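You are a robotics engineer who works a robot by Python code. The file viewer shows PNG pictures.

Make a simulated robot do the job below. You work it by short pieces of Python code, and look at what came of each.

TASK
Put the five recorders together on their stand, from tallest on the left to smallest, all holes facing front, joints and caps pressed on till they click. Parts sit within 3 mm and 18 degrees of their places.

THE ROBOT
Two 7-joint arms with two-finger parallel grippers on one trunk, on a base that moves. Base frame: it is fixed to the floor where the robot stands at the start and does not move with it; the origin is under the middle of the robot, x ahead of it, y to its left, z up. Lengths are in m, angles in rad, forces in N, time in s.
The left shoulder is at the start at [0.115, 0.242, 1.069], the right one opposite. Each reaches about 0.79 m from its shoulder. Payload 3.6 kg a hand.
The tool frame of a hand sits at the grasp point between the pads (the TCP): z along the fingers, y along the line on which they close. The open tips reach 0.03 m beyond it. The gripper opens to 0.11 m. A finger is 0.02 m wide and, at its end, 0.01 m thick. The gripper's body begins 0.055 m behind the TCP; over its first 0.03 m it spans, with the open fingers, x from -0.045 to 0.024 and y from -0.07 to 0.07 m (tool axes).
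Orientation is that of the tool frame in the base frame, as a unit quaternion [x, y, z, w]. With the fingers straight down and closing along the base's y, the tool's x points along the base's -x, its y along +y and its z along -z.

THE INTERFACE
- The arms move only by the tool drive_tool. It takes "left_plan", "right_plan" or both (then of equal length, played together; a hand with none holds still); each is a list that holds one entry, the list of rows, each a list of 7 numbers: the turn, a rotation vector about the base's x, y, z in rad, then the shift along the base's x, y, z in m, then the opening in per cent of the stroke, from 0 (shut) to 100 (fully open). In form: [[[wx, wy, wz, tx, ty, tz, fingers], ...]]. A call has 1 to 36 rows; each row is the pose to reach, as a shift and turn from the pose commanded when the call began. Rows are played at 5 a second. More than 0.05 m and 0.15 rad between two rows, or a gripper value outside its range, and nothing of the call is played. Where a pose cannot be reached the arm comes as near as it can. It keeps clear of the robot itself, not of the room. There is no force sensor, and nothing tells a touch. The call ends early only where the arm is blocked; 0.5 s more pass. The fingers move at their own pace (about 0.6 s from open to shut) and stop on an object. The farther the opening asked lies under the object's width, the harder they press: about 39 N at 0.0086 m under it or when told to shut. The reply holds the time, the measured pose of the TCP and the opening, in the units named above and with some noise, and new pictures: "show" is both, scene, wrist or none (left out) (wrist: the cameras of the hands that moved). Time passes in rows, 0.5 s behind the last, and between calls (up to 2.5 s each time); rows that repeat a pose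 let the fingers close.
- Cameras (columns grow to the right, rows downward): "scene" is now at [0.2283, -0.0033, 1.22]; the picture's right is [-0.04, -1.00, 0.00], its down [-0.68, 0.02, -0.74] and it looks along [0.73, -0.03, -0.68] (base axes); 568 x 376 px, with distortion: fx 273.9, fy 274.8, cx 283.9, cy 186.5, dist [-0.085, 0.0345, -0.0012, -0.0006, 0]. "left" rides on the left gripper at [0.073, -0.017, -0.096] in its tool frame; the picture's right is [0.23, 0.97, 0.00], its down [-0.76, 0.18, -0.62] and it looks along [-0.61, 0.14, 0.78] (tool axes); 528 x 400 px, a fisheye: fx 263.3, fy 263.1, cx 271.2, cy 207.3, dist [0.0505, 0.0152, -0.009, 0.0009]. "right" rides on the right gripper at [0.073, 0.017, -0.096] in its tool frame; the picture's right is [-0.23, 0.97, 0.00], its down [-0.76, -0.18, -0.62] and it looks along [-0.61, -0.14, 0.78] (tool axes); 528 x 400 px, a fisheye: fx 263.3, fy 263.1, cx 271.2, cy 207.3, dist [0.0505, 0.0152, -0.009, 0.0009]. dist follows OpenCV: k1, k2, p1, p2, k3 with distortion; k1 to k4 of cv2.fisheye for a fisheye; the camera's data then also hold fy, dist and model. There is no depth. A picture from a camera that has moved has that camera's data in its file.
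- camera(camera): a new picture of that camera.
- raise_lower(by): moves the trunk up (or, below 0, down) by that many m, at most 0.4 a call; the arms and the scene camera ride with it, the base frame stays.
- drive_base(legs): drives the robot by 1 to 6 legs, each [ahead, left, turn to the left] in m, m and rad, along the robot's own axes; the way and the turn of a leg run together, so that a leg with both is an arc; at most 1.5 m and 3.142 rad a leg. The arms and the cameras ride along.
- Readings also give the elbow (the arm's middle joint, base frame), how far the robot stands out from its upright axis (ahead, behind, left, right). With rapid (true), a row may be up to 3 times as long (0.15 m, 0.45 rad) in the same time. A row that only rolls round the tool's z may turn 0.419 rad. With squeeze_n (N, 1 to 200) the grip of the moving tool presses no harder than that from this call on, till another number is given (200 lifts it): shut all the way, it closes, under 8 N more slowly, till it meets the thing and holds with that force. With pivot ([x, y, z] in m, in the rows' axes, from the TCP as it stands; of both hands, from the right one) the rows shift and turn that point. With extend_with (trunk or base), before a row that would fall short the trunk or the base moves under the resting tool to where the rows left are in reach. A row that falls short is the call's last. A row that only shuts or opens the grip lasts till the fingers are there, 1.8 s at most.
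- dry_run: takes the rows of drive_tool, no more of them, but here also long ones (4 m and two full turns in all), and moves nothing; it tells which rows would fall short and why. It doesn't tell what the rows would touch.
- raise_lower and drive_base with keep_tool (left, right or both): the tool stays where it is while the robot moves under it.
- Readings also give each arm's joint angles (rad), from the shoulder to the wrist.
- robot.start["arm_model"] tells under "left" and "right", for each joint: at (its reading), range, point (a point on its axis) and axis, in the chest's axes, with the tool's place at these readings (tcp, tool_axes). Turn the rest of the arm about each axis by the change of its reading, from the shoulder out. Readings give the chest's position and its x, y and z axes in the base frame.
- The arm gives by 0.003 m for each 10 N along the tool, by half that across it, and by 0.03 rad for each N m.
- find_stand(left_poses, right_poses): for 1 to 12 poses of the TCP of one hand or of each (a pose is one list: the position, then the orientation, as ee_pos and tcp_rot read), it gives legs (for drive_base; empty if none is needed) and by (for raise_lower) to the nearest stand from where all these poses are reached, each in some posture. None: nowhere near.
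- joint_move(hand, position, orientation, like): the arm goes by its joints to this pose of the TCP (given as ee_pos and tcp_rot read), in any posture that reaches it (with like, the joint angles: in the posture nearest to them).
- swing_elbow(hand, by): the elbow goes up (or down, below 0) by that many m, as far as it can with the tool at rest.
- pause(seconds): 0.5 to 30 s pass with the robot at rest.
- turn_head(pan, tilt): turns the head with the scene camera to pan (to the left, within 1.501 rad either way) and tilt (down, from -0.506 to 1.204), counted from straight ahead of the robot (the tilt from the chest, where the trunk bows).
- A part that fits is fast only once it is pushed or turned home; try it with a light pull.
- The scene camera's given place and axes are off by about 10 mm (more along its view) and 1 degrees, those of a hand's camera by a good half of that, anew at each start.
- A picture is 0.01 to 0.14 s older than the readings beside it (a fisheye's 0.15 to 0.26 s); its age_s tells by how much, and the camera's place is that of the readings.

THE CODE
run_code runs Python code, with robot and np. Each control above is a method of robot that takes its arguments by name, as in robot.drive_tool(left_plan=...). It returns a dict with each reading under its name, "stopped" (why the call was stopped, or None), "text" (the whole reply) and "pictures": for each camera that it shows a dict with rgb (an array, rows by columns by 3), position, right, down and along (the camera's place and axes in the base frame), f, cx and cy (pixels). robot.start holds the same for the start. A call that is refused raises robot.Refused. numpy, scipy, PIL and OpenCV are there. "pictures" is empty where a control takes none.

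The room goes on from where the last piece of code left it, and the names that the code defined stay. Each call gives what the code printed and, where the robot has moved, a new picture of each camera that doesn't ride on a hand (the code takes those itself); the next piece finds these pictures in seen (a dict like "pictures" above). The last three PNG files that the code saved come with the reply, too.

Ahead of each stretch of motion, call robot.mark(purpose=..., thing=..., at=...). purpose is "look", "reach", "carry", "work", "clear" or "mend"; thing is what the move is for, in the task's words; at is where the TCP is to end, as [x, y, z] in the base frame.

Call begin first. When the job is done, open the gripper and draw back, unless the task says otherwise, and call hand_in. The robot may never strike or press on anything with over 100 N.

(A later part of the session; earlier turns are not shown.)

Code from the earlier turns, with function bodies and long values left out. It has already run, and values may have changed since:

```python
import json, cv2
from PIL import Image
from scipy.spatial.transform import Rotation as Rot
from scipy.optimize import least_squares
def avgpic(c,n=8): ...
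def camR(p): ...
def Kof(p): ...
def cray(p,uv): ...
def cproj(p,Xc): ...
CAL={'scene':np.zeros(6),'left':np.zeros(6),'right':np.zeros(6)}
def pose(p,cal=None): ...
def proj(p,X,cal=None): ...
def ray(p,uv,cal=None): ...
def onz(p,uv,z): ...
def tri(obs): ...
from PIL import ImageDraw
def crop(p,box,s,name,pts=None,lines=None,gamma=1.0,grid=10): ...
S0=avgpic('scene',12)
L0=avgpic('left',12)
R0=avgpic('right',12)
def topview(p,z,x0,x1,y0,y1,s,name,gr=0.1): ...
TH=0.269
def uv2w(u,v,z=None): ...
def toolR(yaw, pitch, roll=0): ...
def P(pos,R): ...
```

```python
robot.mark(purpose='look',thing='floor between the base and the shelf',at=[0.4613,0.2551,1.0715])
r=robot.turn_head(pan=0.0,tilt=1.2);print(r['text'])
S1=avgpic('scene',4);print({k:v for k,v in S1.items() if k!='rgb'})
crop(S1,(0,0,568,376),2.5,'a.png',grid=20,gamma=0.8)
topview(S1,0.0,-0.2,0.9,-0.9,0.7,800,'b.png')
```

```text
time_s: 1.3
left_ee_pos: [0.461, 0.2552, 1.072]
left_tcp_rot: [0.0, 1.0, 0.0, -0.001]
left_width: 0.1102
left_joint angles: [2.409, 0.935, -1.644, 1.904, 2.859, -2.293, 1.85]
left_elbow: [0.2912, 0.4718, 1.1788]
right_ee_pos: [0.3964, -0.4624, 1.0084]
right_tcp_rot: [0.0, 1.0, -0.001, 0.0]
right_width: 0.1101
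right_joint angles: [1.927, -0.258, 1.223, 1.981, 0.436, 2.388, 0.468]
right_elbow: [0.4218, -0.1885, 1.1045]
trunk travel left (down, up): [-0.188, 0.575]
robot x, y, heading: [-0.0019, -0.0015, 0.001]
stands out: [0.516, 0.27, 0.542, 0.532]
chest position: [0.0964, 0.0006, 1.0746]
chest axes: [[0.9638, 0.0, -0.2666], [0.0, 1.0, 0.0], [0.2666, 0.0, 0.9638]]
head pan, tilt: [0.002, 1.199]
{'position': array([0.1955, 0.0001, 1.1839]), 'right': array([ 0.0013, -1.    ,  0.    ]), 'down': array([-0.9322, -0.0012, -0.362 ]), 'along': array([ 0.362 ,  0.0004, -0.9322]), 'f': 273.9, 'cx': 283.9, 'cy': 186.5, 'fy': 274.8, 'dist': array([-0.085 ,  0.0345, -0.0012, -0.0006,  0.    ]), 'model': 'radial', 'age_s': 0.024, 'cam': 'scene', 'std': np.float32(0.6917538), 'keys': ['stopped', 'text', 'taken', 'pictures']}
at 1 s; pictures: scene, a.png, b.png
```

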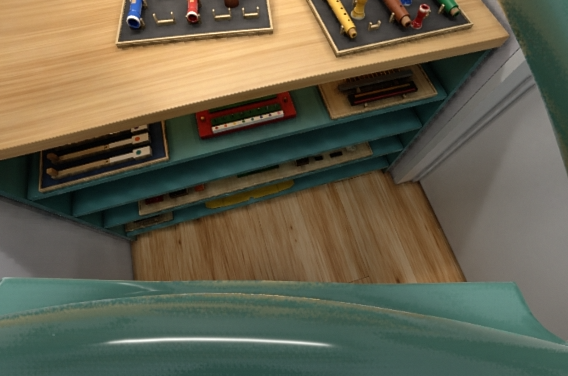

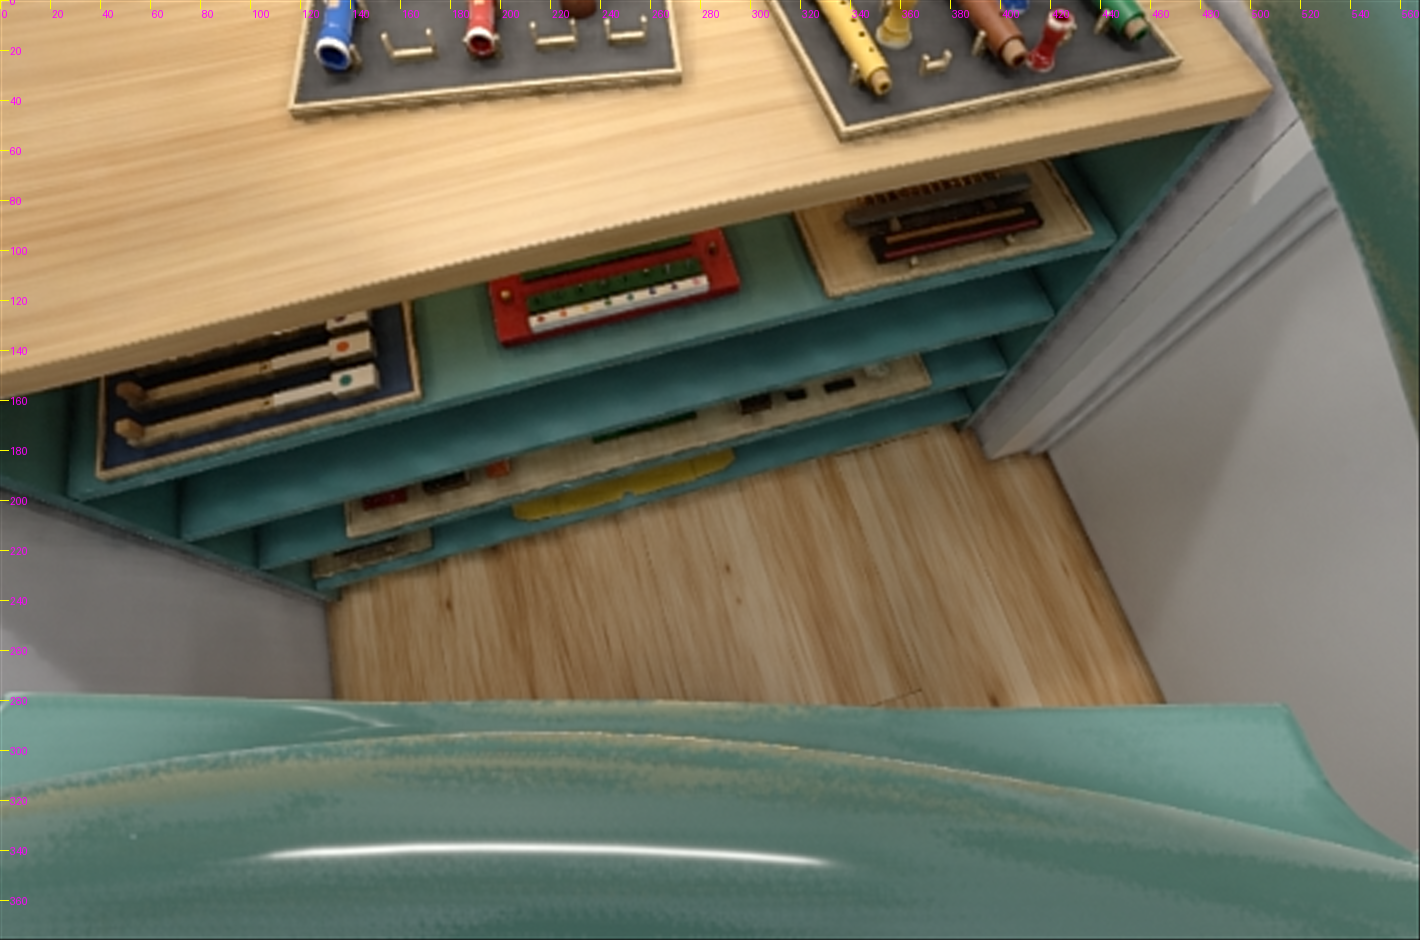

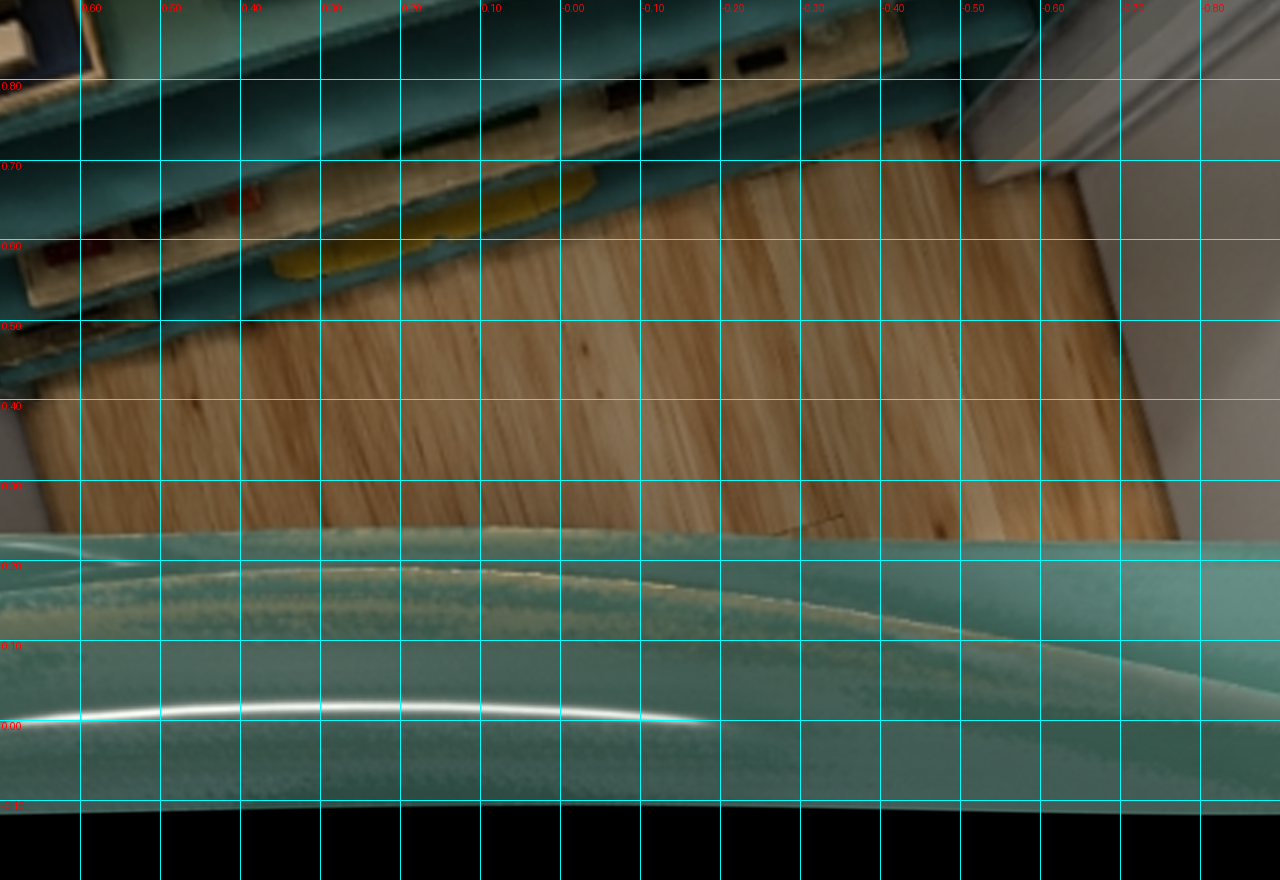

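```python
A=onz(S1,[(290.5,227),(180,242),(398,279.5),(295.5,240)],0.0)
ims=[]
for p in (S1,S0,L0,R0):
    row=[]
    for X in A:
        u,v=proj(p,X)[0];u=int(u);v=int(v)
        row.append(np.array(crop(p,(u-15,v-15,u+15,v+15),10,None,pts=proj(p,X),gamma=0.7)))
    ims.append(np.hstack(row))
Image.fromarray(np.vstack(ims)).save('a.png')
crop(S1,(100,0,310,60),7,'b.png');crop(S1,(310,0,520,70),7,'c.png')
```

```text
at 1 s; pictures: a.png, b.png, c.png
```

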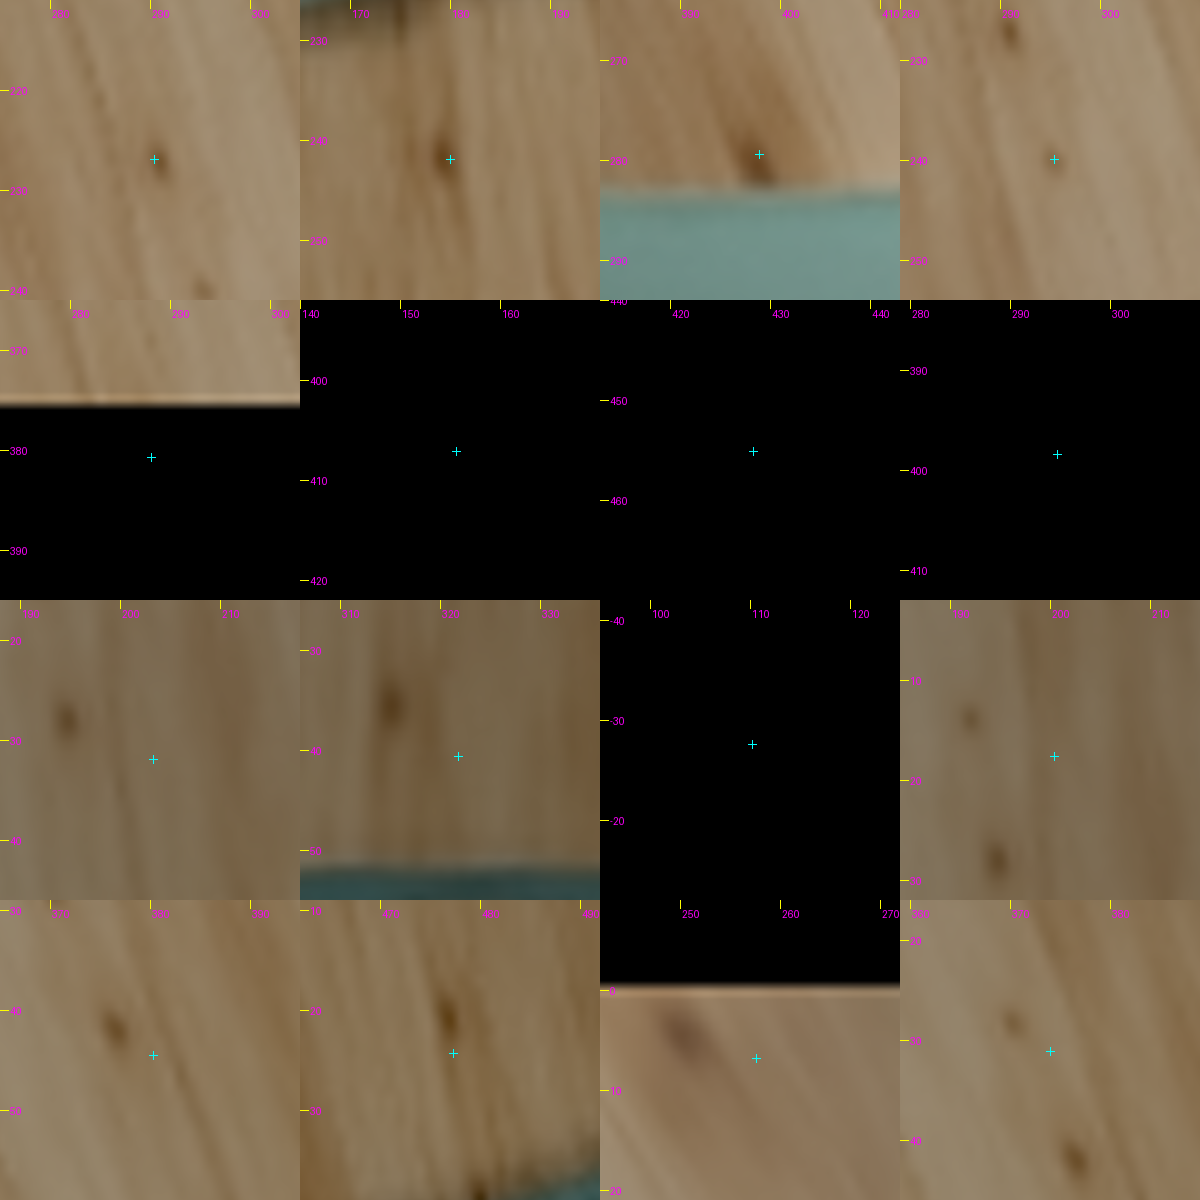

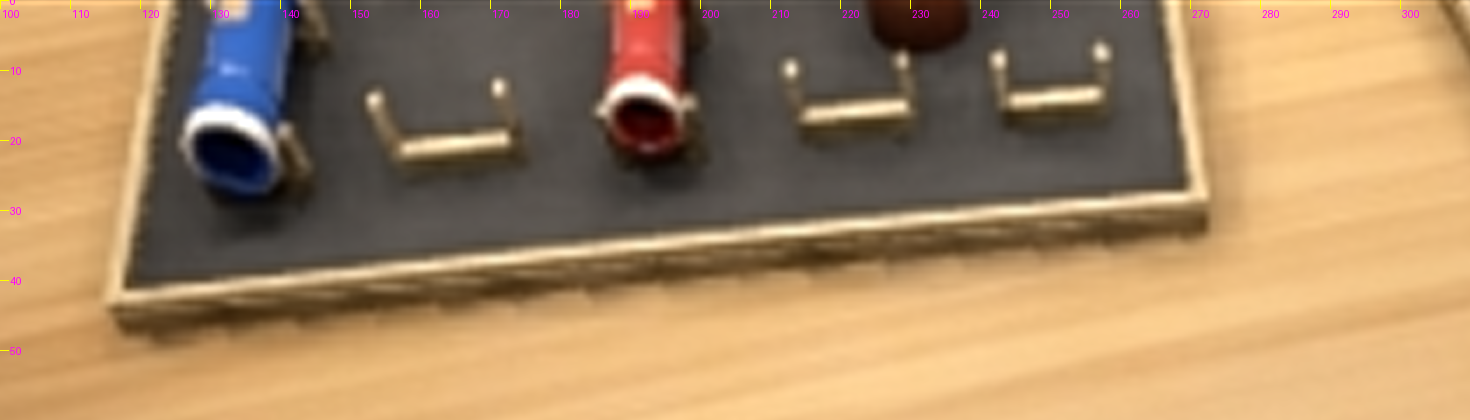

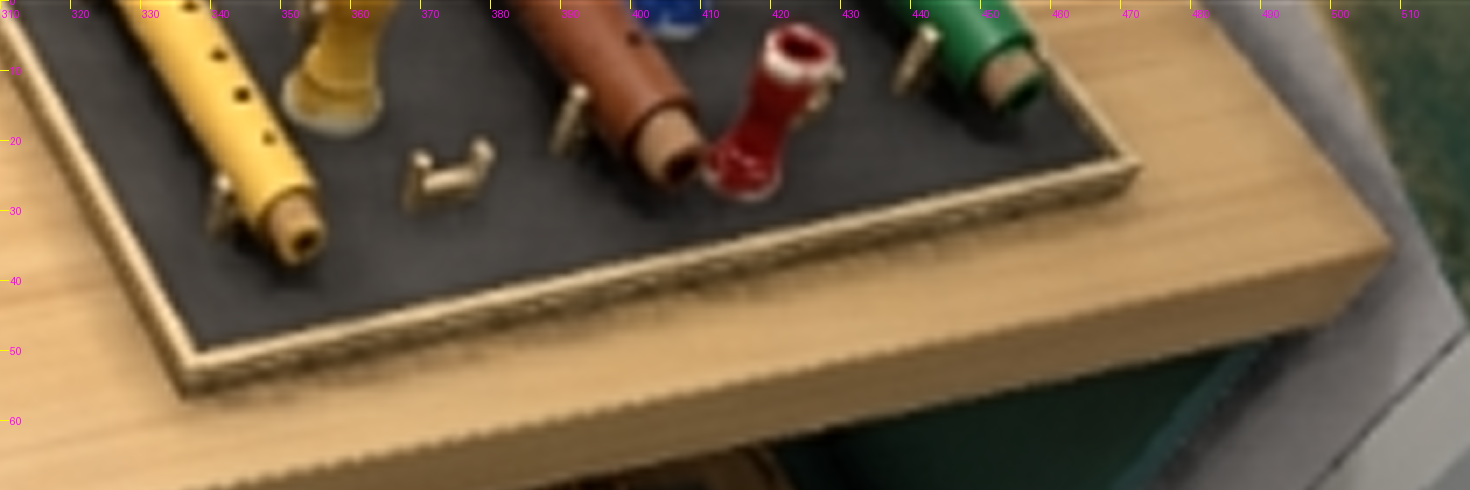

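```python
PICS={'S0':S0,'S1':S1,'L0':L0,'R0':R0}
OBS={
'kA':({'S1':(290.9,227.2),'L0':(194.7,28.0),'R0':(376.4,42.0)},0.0),
'kB':({'S1':(179.3,241.8),'L0':(315.1,35.6),'R0':(476.8,31.0)},0.0),
'kC':({'S1':(295.5,240),'L0':(192.0,13.9),'R0':(370.3,28.3)},0.0),
'kD':({'S1':(398,281.5),'R0':(250.5,4.8)},0.0),
'LFL':({'S0':(122.3,197.2),'L0':(287,199),'S1':(116.8,42.4)},'rim'),
'LFR':({'S0':(262.4,183),'S1':(271,27.7)},'rim'),
'RFL':({'S0':(322.3,202.5),'L0':(54,148),'S1':(337.2,51.4),'R0':(489.5,201)},'rim'),
'RFR':({'S0':(433,171.8),'S1':(471,23),'R0':(331,269.7)},'rim'),
'tabFR':({'S1':(508.5,34.3),'R0':(282.6,265.5)},'tab'),
'p1':({'S0':(159.4,173.4),'S1':(153.5,14.3),'L0':(240,222.3)},None),
'p2':({'S0':(175,172.2),'S1':(171.3,12.5),'L0':(220,221.2)},None),
'p3':({'S0':(211.4,169.6),'S1':(212.8,9.8),'L0':(174.7,216.4)},None),
'p4':({'S0':(225.6,168.2),'S1':(228.8,8.7),'L0':(157.8,215)},None),
'brend':({'S0':(380.3,174.5),'S1':(407.3,23.3),'R0':(418.2,249)},None),
'yft':({'S0':(339.5,151),'L0':(33,208)},None),
'brft':({'S0':(361.5,110),'L0':(25.5,257.5)},None),
'grft':({'S0':(364.3,103),'L0':(29,268.5)},None),
}
def BA(OBS,PICS,verbose=True,sig=0.5):
    names=list(OBS);X0=[tri([(PICS[k],v) for k,v in OBS[n][0].items()])[0] for n in names]
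    planes=sorted({OBS[n][1] for n in names if isinstance(OBS[n][1],str)})
    cams=['scene','left','right']
    pri={'scene':np.array([.007,.007,.012,.015,.015,.015]),'left':np.array([.004,.004,.007,.009,.009,.009]),'right':np.array([.004,.004,.007,.009,.009,.009])}
    x0=np.r_[np.concatenate([CAL[c] for c in cams]),np.ravel(X0),[0.8]*len(planes)]
    def f(x):
        res=[x[6*i:6*i+6]/pri[c] for i,c in enumerate(cams)]
        X=x[18:18+3*len(names)].reshape(-1,3)
        for j,n in enumerate(names):
            for k,v in OBS[n][0].items():
                p=PICS[k];i=cams.index(p['cam']);res.append((proj(p,X[j],x[6*i:6*i+6])[0]-v)/sig)
            z=OBS[n][1]
            if z is not None:
                zz=x[18+3*len(names)+planes.index(z)] if isinstance(z,str) else z
                res.append([(X[j,2]-zz)/0.0005])
        return np.concatenate(res)
    s=least_squares(f,x0,loss='soft_l1',f_scale=2,x_scale=0.01)
    C=np.linalg.inv(s.jac.T@s.jac);sd=np.sqrt(np.diag(C))
    for i,c in enumerate(cams):
        CAL[c]=s.x[6*i:6*i+6].copy();print(c,CAL[c],sd[6*i:6*i+6])
    X=s.x[18:18+3*len(names)].reshape(-1,3)
    if verbose:
        for j,n in enumerate(names): print(n,X[j],sd[18+3*j:21+3*j],{k:np.round(proj(PICS[k],X[j])[0]-v,1).tolist() for k,v in OBS[n][0].items()})
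    print(dict(zip(planes,s.x[18+3*len(names):])))
    return dict(zip(names,X))
PT=BA(OBS,PICS)
```

```text
scene [ 0.0076  0.0011 -0.0154 -0.0053  0.0098 -0.0087] [0.004  0.0024 0.0015 0.0057 0.0035 0.0017]
left [ 0.0039  0.0011 -0.0043 -0.0044  0.0053  0.0075] [0.0036 0.0027 0.0029 0.006  0.0049 0.0029]
right [-0.0012  0.      0.0068  0.0025  0.0034 -0.0114] [0.0035 0.0027 0.0041 0.0063 0.005  0.004 ]
kA [ 0.4517 -0.0525  0.    ] [0.0072 0.0044 0.0005] {'S1': [0.1, 0.6], 'L0': [0.2, -0.3], 'R0': [0.0, 1.0]}
kB [0.3855 0.437  0.    ] [0.0073 0.0048 0.0005] {'S1': [0.3, -0.6], 'L0': [0.1, 0.5], 'R0': [0.0, -6.6]}
kC [ 0.3948 -0.0724  0.    ] [0.0071 0.0043 0.0005] {'S1': [0.1, 0.6], 'L0': [0.2, -0.3], 'R0': [0.0, 1.1]}
kD [ 0.2237 -0.508  -0.    ] [0.0069 0.0044 0.0005] {'S1': [0.2, -0.7], 'R0': [0.0, -0.6]}
LFL [0.6569 0.3354 0.793 ] [0.0041 0.0042 0.0035] {'S0': [-0.1, -0.1], 'L0': [-0.3, -0.1], 'S1': [-0.4, -0.1]}
LFR [0.6975 0.0171 0.7932] [0.0045 0.0036 0.0035] {'S0': [-0.1, -0.1], 'S1': [0.1, 0.1]}
RFL [ 0.6317 -0.1166  0.7933] [0.0041 0.0035 0.0034] {'S0': [-0.1, -0.5], 'L0': [-0.1, 0.2], 'S1': [-0.1, 0.7], 'R0': [-0.2, -0.2]}
RFR [ 0.7331 -0.4224  0.7931] [0.0046 0.0039 0.0035] {'S0': [0.5, -0.8], 'S1': [-0.3, -0.1], 'R0': [-0.0, -0.6]}
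tabFR [ 0.7145 -0.5117  0.7824] [0.0051 0.0043 0.0039] {'S1': [0.0, 0.2], 'R0': [0.0, 0.2]}
p1 [0.7145 0.2609 0.8119] [0.0049 0.004  0.0043] {'S0': [-0.0, 0.4], 'S1': [0.0, -0.2], 'L0': [-0.0, 0.1]}
p2 [0.7192 0.2244 0.8121] [0.0049 0.0039 0.0043] {'S0': [0.1, -0.0], 'S1': [0.0, -0.2], 'L0': [0.1, -0.1]}
p3 [0.7268 0.1385 0.8122] [0.0049 0.0037 0.0043] {'S0': [0.1, -0.0], 'S1': [0.0, -0.2], 'L0': [0.1, -0.2]}
p4 [0.7307 0.1052 0.8123] [0.005  0.0037 0.0044] {'S0': [-0.0, 0.1], 'S1': [0.2, -0.3], 'L0': [0.2, -0.2]}
brend [ 0.6958 -0.2631  0.8139] [0.0043 0.0036 0.0037] {'S0': [0.1, 0.6], 'S1': [-0.1, 0.1], 'R0': [0.1, 0.5]}
yft [ 0.7451 -0.1684  0.8487] [0.0056 0.004  0.0045] {'S0': [-0.0, 0.1], 'L0': [-0.0, 0.1]}
brft [ 0.915  -0.2617  0.8663] [0.008  0.0048 0.0055] {'S0': [-0.0, 0.6], 'L0': [-0.2, 0.4]}
grft [ 0.9796 -0.2888  0.8577] [0.0091 0.0052 0.0059] {'S0': [-0.0, 0.1], 'L0': [-0.0, 0.1]}
{'rim': np.float64(0.7931514809576005), 'tab': np.float64(0.782350082329301)}
at 1 s; pictures: none, as the robot has not moved
```

```python
del OBS['kB'][0]['R0']
PT=BA(OBS,PICS,False)
E=np.vstack([onz(S0,[(0,300),(450,188)],0.782),onz(S1,[(0,146),(200,102),(400,57.7),(508.5,34.3)],0.782),onz(L0,[(492,102),(250,92)],0.782)])
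k=np.polyfit(E[:,1],E[:,0],1);TH=float(np.arctan(-k[0]));print('TH',TH)
def w2uv(X):
    X=np.atleast_2d(X);return np.c_[X[:,0]*np.cos(TH)+X[:,1]*np.sin(TH),-X[:,0]*np.sin(TH)+X[:,1]*np.cos(TH),X[:,2]]
print('edge',w2uv(E))
print('back',w2uv(onz(S0,[(358,87),(0,138),(250,99),(411,131)],0.782)))
print('floor',w2uv(onz(S1,[(386,170),(397,184),(420,180),(466,280),(135,238),(132,275)],0.0)))
print('stand',w2uv(onz(S0,[(275,116),(363,102)],0.782)))
print('standtop',w2uv(onz(S0,[(274.5,111.5),(266.5,98.7),(363.5,98.3),(280,104),(298.3,101),(316,98.3),(333.3,96),(350,93.7)],0.802)))
def topuv(p,z,u0,u1,v0,v1,s,name,gr=0.05):
    us=np.arange(u1,u0,-1/s);vs=np.arange(v1,v0,-1/s)
    U,V=np.meshgrid(us,vs,indexing='ij');W=uv2w(U.ravel(),V.ravel())
    uv=proj(p,np.c_[W[0],W[1],np.full(U.size,z)]).reshape(*U.shape,2).astype(np.float32)
    im=cv2.remap(p['rgb'].astype(np.float32),uv[...,0],uv[...,1],cv2.INTER_CUBIC)
    I=Image.fromarray(np.clip(im,0,255).astype(np.uint8));D=ImageDraw.Draw(I)
    for x in np.arange(np.ceil(u0/gr)*gr,u1,gr):
        D.line([(0,(u1-x)*s),(I.size[0],(u1-x)*s)],fill=(0,160,160));D.text((2,(u1-x)*s),'%.2f'%x,fill=(255,0,0))
    for y in np.arange(np.ceil(v0/gr)*gr,v1,gr):
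        D.line([((v1-y)*s,0),((v1-y)*s,I.size[1])],fill=(0,160,160));D.text(((v1-y)*s+2,2),'%.2f'%y,fill=(255,0,0))
    if name: I.save(name)
    return I
topuv(S0,0.797,0.5,1.2,-0.75,0.25,1500,'a.png')
```

```text
scene [ 0.0104  0.0005 -0.0148 -0.0039  0.0084 -0.0094] [0.0039 0.0024 0.0015 0.0056 0.0034 0.0017]
left [ 0.0014  0.0021 -0.0039 -0.005   0.0084  0.0044] [0.0034 0.0027 0.0028 0.0059 0.0048 0.0028]
right [ 0.0012 -0.0015  0.0063 -0.0012 -0.0066 -0.0024] [0.0036 0.0027 0.0039 0.0061 0.0054 0.0038]
{'rim': np.float64(0.7918714874107561), 'tab': np.float64(0.7798862609187217)}
TH 0.2846537069058956
edge [[ 0.5365  0.3177  0.782 ]
 [ 0.5295 -0.6227  0.782 ]
 [ 0.5426  0.3577  0.782 ]
 [ 0.5352 -0.0069  0.782 ]
 [ 0.5396 -0.4205  0.782 ]
 [ 0.5442 -0.6947  0.782 ]
 [ 0.5362  0.5126  0.782 ]
 [ 0.5344  0.0878  0.782 ]]
back [[ 1.1314 -0.7056  0.782 ]
 [ 1.1295  0.5334  0.782 ]
 [ 1.146  -0.2605  0.782 ]
 [ 0.7828 -0.6984  0.782 ]]
floor [[ 0.5655 -0.7051  0.    ]
 [ 0.4832 -0.7276  0.    ]
 [ 0.4711 -0.8475  0.    ]
 [-0.0116 -0.8426  0.    ]
 [ 0.5606  0.5023  0.    ]
 [ 0.4046  0.531   0.    ]]
stand [[ 0.9957 -0.3111  0.782 ]
 [ 1.0052 -0.6536  0.782 ]]
standtop [[ 0.9897 -0.3077  0.802 ]
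 [ 1.0889 -0.3083  0.802 ]
 [ 0.9953 -0.6453  0.802 ]
 [ 1.0357 -0.3413  0.802 ]
 [ 1.0393 -0.4096  0.802 ]
 [ 1.0418 -0.478   0.802 ]
 [ 1.042  -0.5467  0.802 ]
 [ 1.0433 -0.6162  0.802 ]]
at 1 s; pictures: a.png
```

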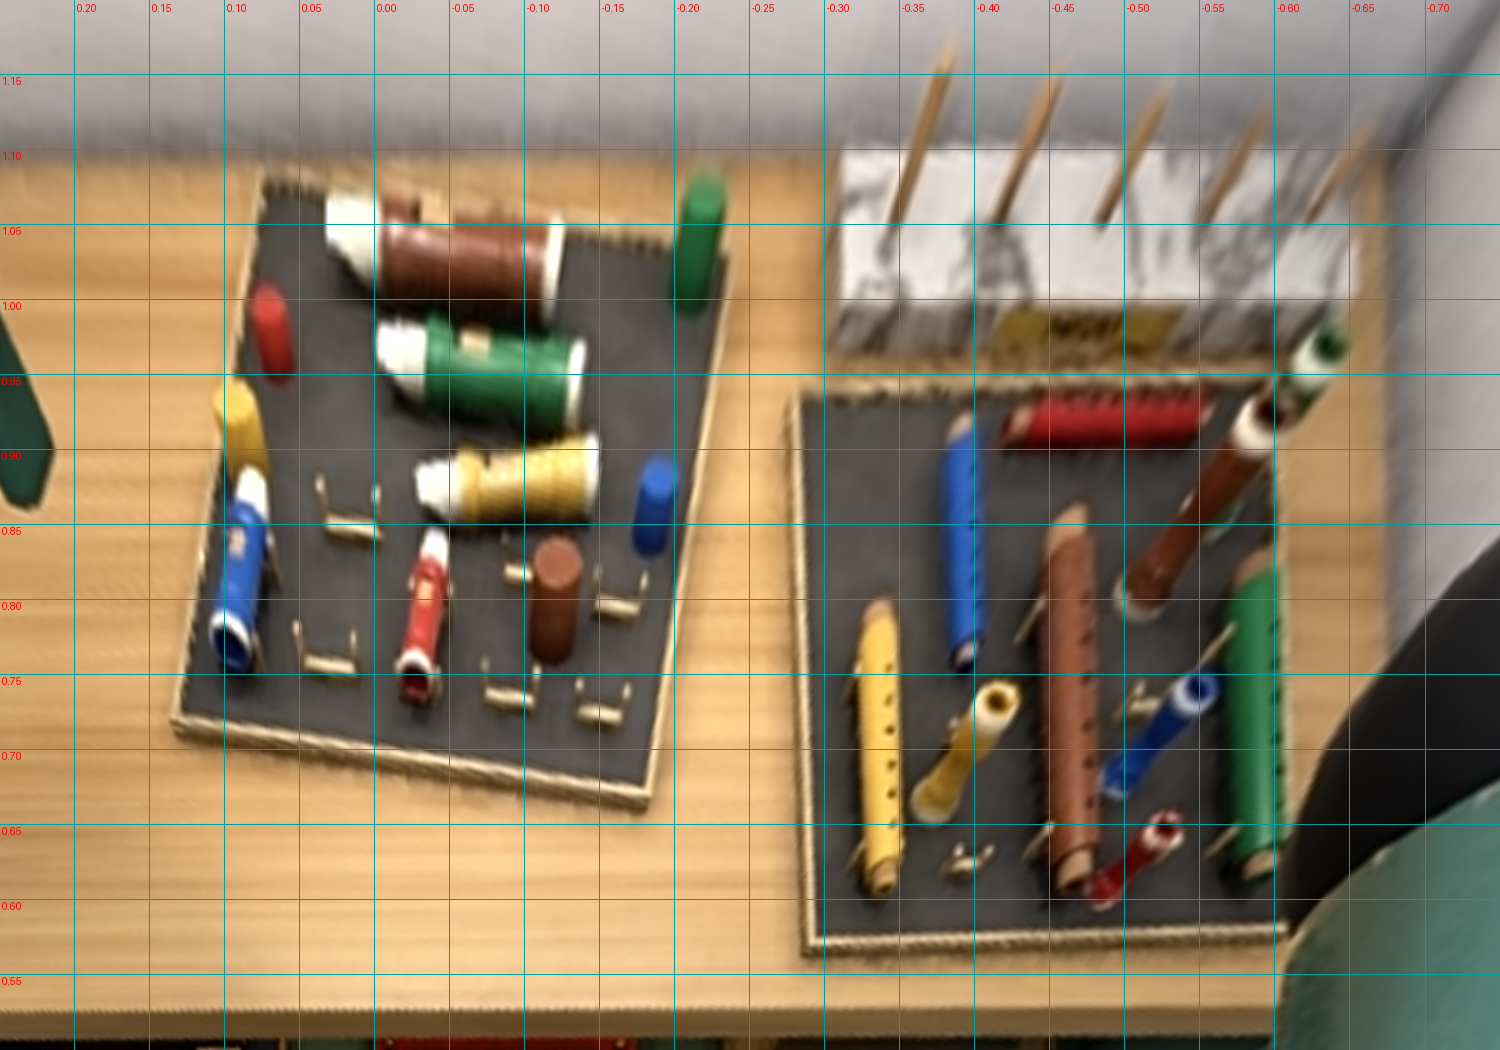

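```python
AM=robot.start['arm_model']
def rod(a,t):
    K=np.array([[0,-a[2],a[1]],[a[2],0,-a[0]],[-a[1],a[0],0]]);return np.eye(3)+np.sin(t)*K+(1-np.cos(t))*K@K
ARM={h:dict(at=np.array(AM[h]['at']),rng=np.array(AM[h]['range']),pt=np.array(AM[h]['point']),ax=np.array(AM[h]['axis'])/np.linalg.norm(AM[h]['axis'],axis=1)[:,None],tcp=np.array(AM[h]['tcp']),R=Rot.from_matrix(np.array(AM[h]['tool_axes']).T).as_matrix()) for h in ('left','right')}
def fkc(h,q):
    m=ARM[h];R=np.eye(3);t=np.zeros(3);pts=[];axs=[]
    for i in range(7):
        pts.append(R@m['pt'][i]+t);axs.append(R@m['ax'][i])
        Ri=rod(m['ax'][i],q[i]-m['at'][i]);t=t+R@(m['pt'][i]-Ri@m['pt'][i]);R=R@Ri
    return R@m['tcp']+t,R@m['R'],np.array(pts),np.array(axs)
def chest_of(r): return np.array(r['chest position']),Rot.from_matrix(np.array(r['chest axes']).T).as_matrix()
def fk(h,q,ch):
    p,R,pts,axs=fkc(h,q);return ch[1]@p+ch[0],ch[1]@R,pts@ch[1].T+ch[0],axs@ch[1].T
CH0=chest_of(robot.start)
for h in ('left','right'):
    p,R,pts,_=fk(h,r[h+'_joint angles'],chest_of(r));print(p,r[h+'_ee_pos'],Rot.from_matrix(R).as_quat(),pts[3],r[h+'_elbow'])
def ik(h,pos,R,ch,q0,it=60,pull=None):
    q=np.array(q0,float);rng=ARM[h]['rng'];R=R.as_matrix() if isinstance(R,Rot) else R
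    for k in range(it):
        p,Rc,pts,axs=fk(h,q,ch)
        e=np.r_[pos-p,0.3*Rot.from_matrix(R@Rc.T).as_rotvec()]
        if np.abs(e).max()<2e-5: break
        J=np.vstack([np.cross(axs,p-pts).T,0.3*axs.T])
        free=np.ones(7,bool)
        for _ in range(3):
            Jf=J*free;dq=Jf.T@np.linalg.solve(Jf@Jf.T+1e-4*np.eye(6),e)
            hit=((q+dq<rng[:,0]+0.03)&(dq<0))|((q+dq>rng[:,1]-0.03)&(dq>0))
            if not (hit&free).any(): break
            free&=~hit
        m=np.abs(dq).max()
        if m>0.3: dq*=0.3/m
        q=np.clip(q+dq,rng[:,0]+0.03,rng[:,1]-0.03)
    return q,np.linalg.norm(e)
def chest_at(u,v,dth):
    Rz=Rot.from_euler('z',TH+dth).as_matrix();return uv2w(u,v,0)+Rz@np.array([0.0983,0,1.0746]),Rz@CH0[1]
rg=np.random.default_rng(0)
def sols(h,pos,R,ch,n=14):
    out=[]
    for i in range(n):
        rng=ARM[h]['rng'];q,e=ik(h,pos,R,ch,rg.uniform(rng[:,0]*0.7+rng[:,1]*0.3,rng[:,0]*0.3+rng[:,1]*0.7)*[1,1,2,1,2,2,2],it=50)
        if e<1e-3: out.append(q)
    return out
d=np.deg2rad
KEY={'peg1 45':((1.04,-0.341,0.90),0,45),'peg5 45':((1.04,-0.616,0.85),-10,45),'peg5 70':((1.02,-0.616,0.89),0,70),'peg1 head':((1.02,-0.341,1.14),0,80),'peg1 cap':((1.04,-0.341,1.27),0,50),
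'brown head':((1.015,-0.06,0.82),90,-10),'green head':((0.945,-0.08,0.82),90,-10),'blue head':((0.79,0.09,0.82),-8,-10),'red cap':((0.94,0.06,0.82),20,45),'yellow cap':((0.87,0.08,0.82),20,45),'green cap':((1.0,-0.21,0.82),0,45),
'brown body':((0.68,-0.46,0.82),0,-20),'green body':((0.68,-0.58,0.82),0,-20),'yellow body':((0.66,-0.33,0.82),0,-20),'red body':((0.92,-0.48,0.82),-90,-20),'red foot':((0.61,-0.49,0.83),0,30),'green foot':((0.85,-0.56,0.85),0,40)}
for st in [(0.27,-0.08,25),(0.27,-0.12,20),(0.25,-0.1,35)]:
    ch=chest_at(st[0],st[1],d(st[2]));sh=fk('right',ARM['right']['at'],ch)[2][1];print(st,'shoulder',w2uv(sh))
    for k,(p,yw,pt) in KEY.items():
        R=toolR(TH+d(yw),d(pt));w=uv2w(*p)-0.19*R.as_matrix()[:,2];print('  %-12s %.3f'%(k,np.linalg.norm(w-sh)),end='')
    print()
```

```text
[0.4602 0.2556 1.0733] [0.461, 0.2552, 1.072] [-0.      1.     -0.      0.0001] [0.2919 0.476  1.1803] [0.2912, 0.4718, 1.1788]
[ 0.3945 -0.4612  1.0083] [0.3964, -0.4624, 1.0084] [ 0.0006  1.     -0.0002 -0.0001] [ 0.4216 -0.188   1.1063] [0.4218, -0.1885, 1.1045]
(0.27, -0.08, 25) shoulder [[ 0.478  -0.2497  1.0696]]
  peg1 45      0.439  peg5 45      0.556  peg5 70      0.529  peg1 head    0.381  peg1 cap     0.535  brown head   0.585  green head   0.513  blue head    0.485  red cap      0.442  yellow cap   0.405  green cap    0.406  brown body   0.347  green body   0.431  yellow body  0.269  red body     0.536  red foot     0.254  green foot   0.405
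(0.27, -0.12, 20) shoulder [[ 0.4625 -0.3072  1.0696]]
  peg1 45      0.446  peg5 45      0.536  peg5 70      0.502  peg1 head    0.386  peg1 cap     0.540  brown head   0.623  green head   0.552  blue head    0.536  red cap      0.490  yellow cap   0.457  green cap    0.430  brown body   0.329  green body   0.399  yellow body  0.273  red body     0.521  red foot     0.204  green foot   0.374
(0.25, -0.1, 35) shoulder [[ 0.4843 -0.231   1.0696]]
  peg1 45      0.437  peg5 45      0.563  peg5 70      0.538  peg1 head    0.380  peg1 cap     0.533  brown head   0.572  green head   0.500  blue head    0.467  red cap      0.426  yellow cap   0.388  green cap    0.399  brown body   0.354  green body   0.441  yellow body  0.270  red body     0.542  red foot     0.271  green foot   0.416
at 1 s; pictures: none, as the robot has not moved
```

```python
def swivel(h,q,ch):
    p,R,pts,_=fk(h,q,ch);S,E,W=pts[1],pts[3],pts[5];n=(W-S)/np.linalg.norm(W-S)
    dn=np.array([0,0,-1.]);dn-=n*(dn@n);dn/=np.linalg.norm(dn);out=np.cross(n,-dn)*(1 if h=='right' else -1)
    e=E-S;return np.rad2deg(np.arctan2(e@out,e@dn))
def iksw(h,pos,R,ch,sw,q0,it=60):
    q=np.array(q0,float);R=R.as_matrix() if isinstance(R,Rot) else R
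    for k in range(it):
        p,Rc,pts,axs=fk(h,q,ch);s0=swivel(h,q,ch)
        e=np.r_[pos-p,0.3*Rot.from_matrix(R@Rc.T).as_rotvec(),0.2*d((sw-s0+180)%360-180)]
        if np.abs(e).max()<5e-5: break
        js=np.zeros(7)
        for i in range(4):
            qq=q.copy();qq[i]+=1e-4;js[i]=0.2*d((swivel(h,qq,ch)-s0+180)%360-180)/1e-4
        J=np.vstack([np.cross(axs,p-pts).T,0.3*axs.T,js])
        dq=J.T@np.linalg.solve(J@J.T+1e-4*np.eye(7),e);m=np.abs(dq).max()
        q=q+dq*min(1,0.35/m)
    q=(q+np.pi)%(2*np.pi)-np.pi
    return q,np.linalg.norm(e)
def margin(h,q): rng=ARM[h]['rng'];return np.minimum(q-rng[:,0],rng[:,1]-q).min()
ch=chest_at(0.27,-0.075,d(28))
KEY['red body']=((0.92,-0.48,0.82),90,-20)
print('now',swivel('right',r['right_joint angles'],CH0),swivel('left',r['left_joint angles'],CH0))
for k,(p,yw,pt) in KEY.items():
    R=toolR(TH+d(yw),d(pt))
    for sw in (45,85):
        s='%-12s sw%d'%(k,sw)
        for q0 in ([1.2,0.6,-0.6,1.2,1.0,1.8,0],[1.2,0.6,-0.6,1.2,-1.0,-1.8,0]):
            q,e=iksw('right',uv2w(*p),R,ch,sw,q0)
            s+=' | '+(np.array2string(q,precision=2,formatter={'float':lambda x:'%5.2f'%x})+' m%5.2f'%margin('right',q) if e<1e-3 else 'fail')
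            if e<1e-3: el=w2uv(fk('right',q,ch)[2][3])[0]
        print(s,np.round(el,2))
```

```text
now -81.07672506250563 91.4294034133303
peg1 45      sw45 | [ 0.48  0.95  0.28  1.73 -3.00  1.65  3.04] m-0.14 | [ 0.48  0.95  0.28  1.73  1.13 -1.65  0.89] m 0.78 [ 0.66 -0.43  0.9 ]
peg1 45      sw85 | [ 0.31  1.45 -0.04  1.73 -2.54  1.16 -2.65] m 0.32 | [ 0.31  1.45 -0.04  1.73  1.23 -1.16  1.13] m 0.78 [ 0.66 -0.49  1.03]
peg5 45      sw45 | [ 0.31  1.11  0.63  0.95  1.27 -1.17  0.11] m 0.92 | [ 0.31  1.11  0.63  0.95  1.27 -1.17  0.11] m 0.92 [ 0.65 -0.47  0.95]
peg5 45      sw85 | [-0.19  1.37  0.48  0.95  1.67 -0.81  0.16] m 0.92 | [-0.19  1.37  0.48  0.95  1.67 -0.81  0.16] m 0.92 [ 0.63 -0.51  1.02]
peg5 70      sw45 | [-0.03  0.96  0.96  1.16  1.61 -0.80 -0.43] m 1.12 | [-0.03  0.96  0.96  1.16  1.61 -0.80 -0.43] m 1.12 [ 0.59 -0.49  0.91]
peg5 70      sw85 | [-0.65  1.19  0.91  1.16  2.20 -0.35 -0.70] m 0.50 | [-0.65  1.19  0.91  1.16  2.20 -0.35 -0.70] m 0.50 [ 0.57 -0.53  1.  ]
peg1 head    sw45 | [ 0.53  1.16  0.46  1.99 -2.98  1.44 -3.00] m-0.12 | [ 0.53  1.16  0.46  1.99  0.98 -1.44  0.97] m 0.53 [ 0.67 -0.46  0.97]
peg1 head    sw85 | [-1.84  1.39  2.38  1.99 -2.78  1.01 -2.29] m-0.69 | [ 1.30  1.76 -0.77  1.99  0.90 -1.01  1.40] m 0.53 [ 0.61 -0.52  1.11]
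peg1 cap     sw45 | [ 2.32  1.10 -1.05  1.18 -2.91  2.14  2.71] m-0.04 | [ 2.32  1.10 -1.05  1.18  1.71 -2.14  1.04] m 0.65 [ 0.73 -0.4   1.16]
peg1 cap     sw85 | [-0.04  2.09  0.80  1.18 -2.07  1.60  3.09] m-0.09 | [ 3.10  1.05 -2.34  1.18  2.02 -1.60  0.90] m-0.14 [ 0.67 -0.43  1.23]
brown head   sw45 | [ 1.57  0.27  2.40 -0.46 -1.77 -2.13 -0.31] m-0.50 | [ 1.42  0.39 -0.69  0.85  1.57 -2.41 -0.00] m 0.45 [ 0.78 -0.19  0.97]
brown head   sw85 | [ 1.68  0.52 -1.46  0.85  1.99 -2.00 -0.09] m 0.82 | [ 1.68  0.52 -1.46  0.85  1.99 -2.00 -0.09] m 0.82 [ 0.8  -0.22  1.03]
green head   sw45 | [ 1.18  0.53 -0.60  1.39  2.18 -3.01  0.73] m-0.15 | [ 1.18  0.53 -0.60  1.39  2.18 -3.02  0.74] m-0.15 [ 0.76 -0.25  0.92]
green head   sw85 | [ 1.63  0.76 -1.43  1.39  2.05 -2.09  0.24] m 0.78 | [ 1.63  0.76 -1.43  1.39  2.05 -2.09  0.24] m 0.78 [ 0.79 -0.29  1.02]
blue head    sw45 | [ 1.20  0.29 -0.82  1.56  2.21 -2.69  2.72] m 0.17 | [ 1.20  0.29 -0.82  1.56  2.21 -2.69  2.72] m 0.17 [ 0.75 -0.17  0.9 ]
blue head    sw85 | [ 1.67  0.29  1.62 -1.17 -0.96 -1.84  2.09] m-1.21 | [ 1.66  0.48 -1.52  1.56  2.17 -1.84  2.29] m 0.70 [ 0.79 -0.2   1.02]
red cap      sw45 | [ 0.97  0.46 -0.73  1.77  2.80  1.76 -2.82] m 0.06 | [ 0.97  0.46 -0.73  1.77  0.75 -1.76  1.41] m 0.75 [ 0.72 -0.24  0.86]
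red cap      sw85 | [ 1.52  0.69 -1.51  1.77 -3.05  1.50 -2.19] m-0.19 | [ 1.52  0.69 -1.51  1.77  0.96 -1.50  1.83] m 0.75 [ 0.79 -0.27  0.99]
yellow cap   sw45 | [ 0.94  0.42 -0.85  1.94  2.61  1.99 -2.80] m 0.20 | [ 0.94  0.42 -0.85  1.94  0.78 -1.99  1.65] m 0.58 [ 0.71 -0.23  0.85]
yellow cap   sw85 | [ 1.53  0.62 -1.58  1.94  3.09  1.74 -2.11] m-0.23 | [ 1.53  0.62 -1.58  1.94  1.01 -1.74  2.10] m 0.58 [ 0.79 -0.25  0.99]
green cap    sw45 | [ 0.50  0.75 -0.05  1.90  2.94  1.68 -2.95] m-0.08 | [ 0.50  0.75 -0.05  1.90  0.82 -1.68  1.21] m 0.61 [ 0.66 -0.38  0.85]
green cap    sw85 | [ 0.95  1.25 -0.89  1.90 -2.99  1.36 -2.27] m-0.13 | [ 0.95  1.25 -0.89  1.90  0.92 -1.36  1.64] m 0.61 [ 0.7  -0.45  0.99]
brown body   sw45 | fail | fail [ 0.7  -0.45  0.99]
brown body   sw85 | [-1.00  0.90  1.21  2.10  2.40 -2.40  1.31] m 0.15 | [-1.00  0.90  1.21  2.10  2.40 -2.40  1.31] m 0.15 [ 0.47 -0.54  1.01]
green body   sw45 | fail | fail [ 0.47 -0.54  1.01]
green body   sw85 | [-1.03  0.88  1.30  1.71  2.30 -2.41  0.88] m 0.13 | [-1.03  0.88  1.30  1.71  2.30 -2.41  0.88] m 0.13 [ 0.46 -0.54  1.01]
yellow body  sw45 | fail | fail [ 0.46 -0.54  1.01]
yellow body  sw85 | fail | [-0.89  1.07  1.00  2.42  2.37 -2.25  1.74] m 0.09 [ 0.52 -0.54  1.  ]
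red body     sw45 | [ 0.37  0.95  0.42  1.52  1.64 -2.70 -0.39] m 0.16 | [ 0.37  0.95  0.42  1.52  1.64 -2.70 -0.39] m 0.16 [ 0.65 -0.44  0.9 ]
red body     sw85 | [-0.01  1.39  0.25  1.52  1.77 -2.04 -0.50] m 0.82 | [-0.01  1.39  0.25  1.52  1.77 -2.04 -0.50] m 0.82 [ 0.64 -0.5   1.02]
red foot     sw45 | [-0.48 -0.02  1.65  2.42  1.94 -2.11  0.33] m 0.10 | [-0.48 -0.02  1.65  2.42  1.94 -2.11  0.33] m 0.10 [ 0.31 -0.36  0.84]
red foot     sw85 | [-1.10  0.03  1.34  2.42  1.72 -1.25  0.14] m 0.05 | [-1.10  0.03  1.34  2.42  1.72 -1.25  0.14] m 0.05 [ 0.24 -0.41  1.  ]
green foot   sw45 | [-0.34  0.66  1.28  1.83  1.54 -1.64  0.30] m 0.68 | [-0.34  0.66  1.28  1.83  1.54 -1.64  0.30] m 0.68 [ 0.48 -0.48  0.88]
green foot   sw85 | [-1.03  0.82  1.29  1.83  1.62 -0.98  0.29] m 0.12 | [-1.03  0.82  1.29  1.83  1.62 -0.98  0.29] m 0.12 [ 0.44 -0.54  1.01]
at 1 s; pictures: none, as the robot has not moved
```

```python
ZT=0.781
def envdist(X):
    U=w2uv(X);u,v,z=U.T
    def box(lo,hi):
        dd=np.maximum(np.maximum(np.array(lo)-U,U-np.array(hi)),0);return np.linalg.norm(dd,axis=1)
    return {'table':box([0.535,-1,-1],[2,1,ZT+0.012]),'back':1.13-u,'left':0.52-v,'right':np.minimum(v+0.84,box([0.47,-2,-1],[2,-0.70,3]))}
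def armclear(h,q,ch):
    p,R,pts,_=fk(h,q,ch);S,E,W=pts[1],pts[3],pts[5]
    t=np.linspace(0,1,6)[:,None]
    G=np.array([[x,y,z] for x in(-0.045,0.03) for y in (-0.08,0.08) for z in (-0.085,-0.13)]+[[x,y,-0.055] for x in(-0.045,0.024) for y in (-0.07,0.07)]+[[0.09,0.017,-0.1]])
    parts={'upper':(S+(E-S)*t,0.06),'elbow':(E[None],0.07),'fore':(E+(W-E)*t,0.055),'grip':(p+G@R.T,0.0)}
    best={}
    for n,(X,rr) in parts.items():
        for k,v in envdist(X).items():
            if k not in best or v.min()-rr<best[k][0]: best[k]=(round(float(v.min()-rr),3),n)
    return best
qR=np.array(r['right_joint angles'])
tp=np.array([0.37,-0.33,0.99]);tR=toolR(0.0,d(-10))
for sw in (60,75,90):
    q1,e=iksw('right',tp,tR,CH0,sw,[0.5,1.0,0,2.0,2,-2,1.0]);print(sw,q1,e,margin('right',q1))
    for st in [(0.26,-0.13,12)]:
        ch=chest_at(st[0],st[1],d(st[2]));print('  after drive',w2uv(fk('right',q1,ch)[0]),w2uv(fk('right',q1,ch)[2][3]),armclear('right',q1,ch),armclear('left',r['left_joint angles'],ch))
q1,e=iksw('right',tp,tR,CH0,80,[0.5,1.0,0,2.0,2,-2,1.0])
for t in np.linspace(0,1,11):
    q=qR+(q1-qR)*t;print(round(t,1),fk('right',q,CH0)[0],fk('right',q,CH0)[2][3],armclear('right',q,CH0))
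```

```text
60 [ 1.2991  1.1509 -0.5156  2.2249 -2.9825 -2.9435  2.4878] 0.0489670767127829 -0.12016621286603835
  after drive [[ 0.6981 -0.352   0.9903]] [[ 0.613  -0.5874  1.0191]] {'table': (0.156, 'elbow'), 'back': (0.352, 'fore'), 'left': (0.794, 'grip'), 'right': (0.043, 'elbow')} {'table': (0.288, 'upper'), 'back': (0.41, 'grip'), 'left': (0.054, 'elbow'), 'right': (0.783, 'upper')}
75 [ 1.6943  1.2845 -1.005   2.2192 -3.1321 -2.7427  2.2164] 4.9429030718504675e-05 -0.26971158411422946
  after drive [[ 0.6925 -0.3761  0.99  ]] [[ 0.5956 -0.6047  1.0689]] {'table': (0.206, 'elbow'), 'back': (0.35, 'fore'), 'left': (0.802, 'upper'), 'right': (0.025, 'elbow')} {'table': (0.288, 'upper'), 'back': (0.41, 'grip'), 'left': (0.054, 'elbow'), 'right': (0.783, 'upper')}
90 [ 2.5452  1.3064 -1.9599  2.2191  2.8522 -2.273   1.7468] 1.4203870321090267e-05 0.010146132852333789
  after drive [[ 0.6925 -0.3761  0.99  ]] [[ 0.5728 -0.6113  1.131 ]] {'table': (0.238, 'upper'), 'back': (0.35, 'fore'), 'left': (0.802, 'upper'), 'right': (0.019, 'elbow')} {'table': (0.288, 'upper'), 'back': (0.41, 'grip'), 'left': (0.054, 'elbow'), 'right': (0.783, 'upper')}
0.0 [ 0.3945 -0.4612  1.0083] [ 0.4216 -0.188   1.1063] {'table': (0.293, 'elbow'), 'back': (0.708, 'elbow'), 'left': (0.724, 'upper'), 'right': (0.197, 'grip')}
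0.1 [ 0.3169 -0.5597  1.0966] [ 0.4251 -0.2338  1.1139] {'table': (0.304, 'elbow'), 'back': (0.718, 'elbow'), 'left': (0.724, 'upper'), 'right': (0.163, 'grip')}
0.2 [ 0.2248 -0.6069  1.2289] [ 0.422  -0.278   1.1199] {'table': (0.317, 'elbow'), 'back': (0.733, 'elbow'), 'left': (0.724, 'upper'), 'right': (0.177, 'grip')}
0.3 [ 0.1457 -0.5641  1.3807] [ 0.4132 -0.3203  1.124 ] {'table': (0.332, 'elbow'), 'back': (0.753, 'elbow'), 'left': (0.724, 'upper'), 'right': (0.244, 'grip')}
0.4 [ 0.1193 -0.4317  1.4986] [ 0.3993 -0.3602  1.1258] {'table': (0.348, 'elbow'), 'back': (0.778, 'elbow'), 'left': (0.724, 'upper'), 'right': (0.237, 'elbow')}
0.5 [ 0.1663 -0.2628  1.5314] [ 0.3806 -0.3976  1.1254] {'table': (0.365, 'elbow'), 'back': (0.806, 'elbow'), 'left': (0.724, 'upper'), 'right': (0.233, 'elbow')}
0.6 [ 0.2648 -0.1331  1.4639] [ 0.3575 -0.4324  1.1225] {'table': (0.385, 'elbow'), 'back': (0.836, 'grip'), 'left': (0.724, 'upper'), 'right': (0.239, 'elbow')}
0.7 [ 0.3612 -0.0924  1.3275] [ 0.3298 -0.4642  1.1172] {'table': (0.406, 'elbow'), 'back': (0.769, 'grip'), 'left': (0.724, 'upper'), 'right': (0.232, 'elbow')}
0.8 [ 0.4104 -0.1383  1.1789] [ 0.2975 -0.4926  1.1098] {'table': (0.421, 'grip'), 'back': (0.759, 'grip'), 'left': (0.724, 'upper'), 'right': (0.214, 'elbow')}
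0.9 [ 0.4053 -0.2315  1.0635] [ 0.2607 -0.5168  1.1003] {'table': (0.36, 'grip'), 'back': (0.756, 'grip'), 'left': (0.724, 'upper'), 'right': (0.201, 'elbow')}
1.0 [ 0.37 -0.33  0.99] [ 0.2194 -0.5359  1.0893] {'table': (0.316, 'grip'), 'back': (0.781, 'grip'), 'left': (0.724, 'upper'), 'right': (0.194, 'elbow')}
at 1 s; pictures: none, as the robot has not moved
```

```python
robot.mark(purpose='look',thing='front of the base before driving to the shelf',at=[0.4613,0.2551,1.0715])
r=robot.turn_head(pan=0.0,tilt=1.03)
S2=avgpic('scene',4);PICS['S2']=S2;print(S2['position'])
crop(S2,(0,0,568,376),2.5,'a.png',grid=20,gamma=0.8)
topview(S2,0.15,-0.1,0.7,-0.7,0.7,900,'b.png')
```

```text
[0.2095 0.0002 1.1955]
at 2 s; pictures: scene, a.png, b.png
```

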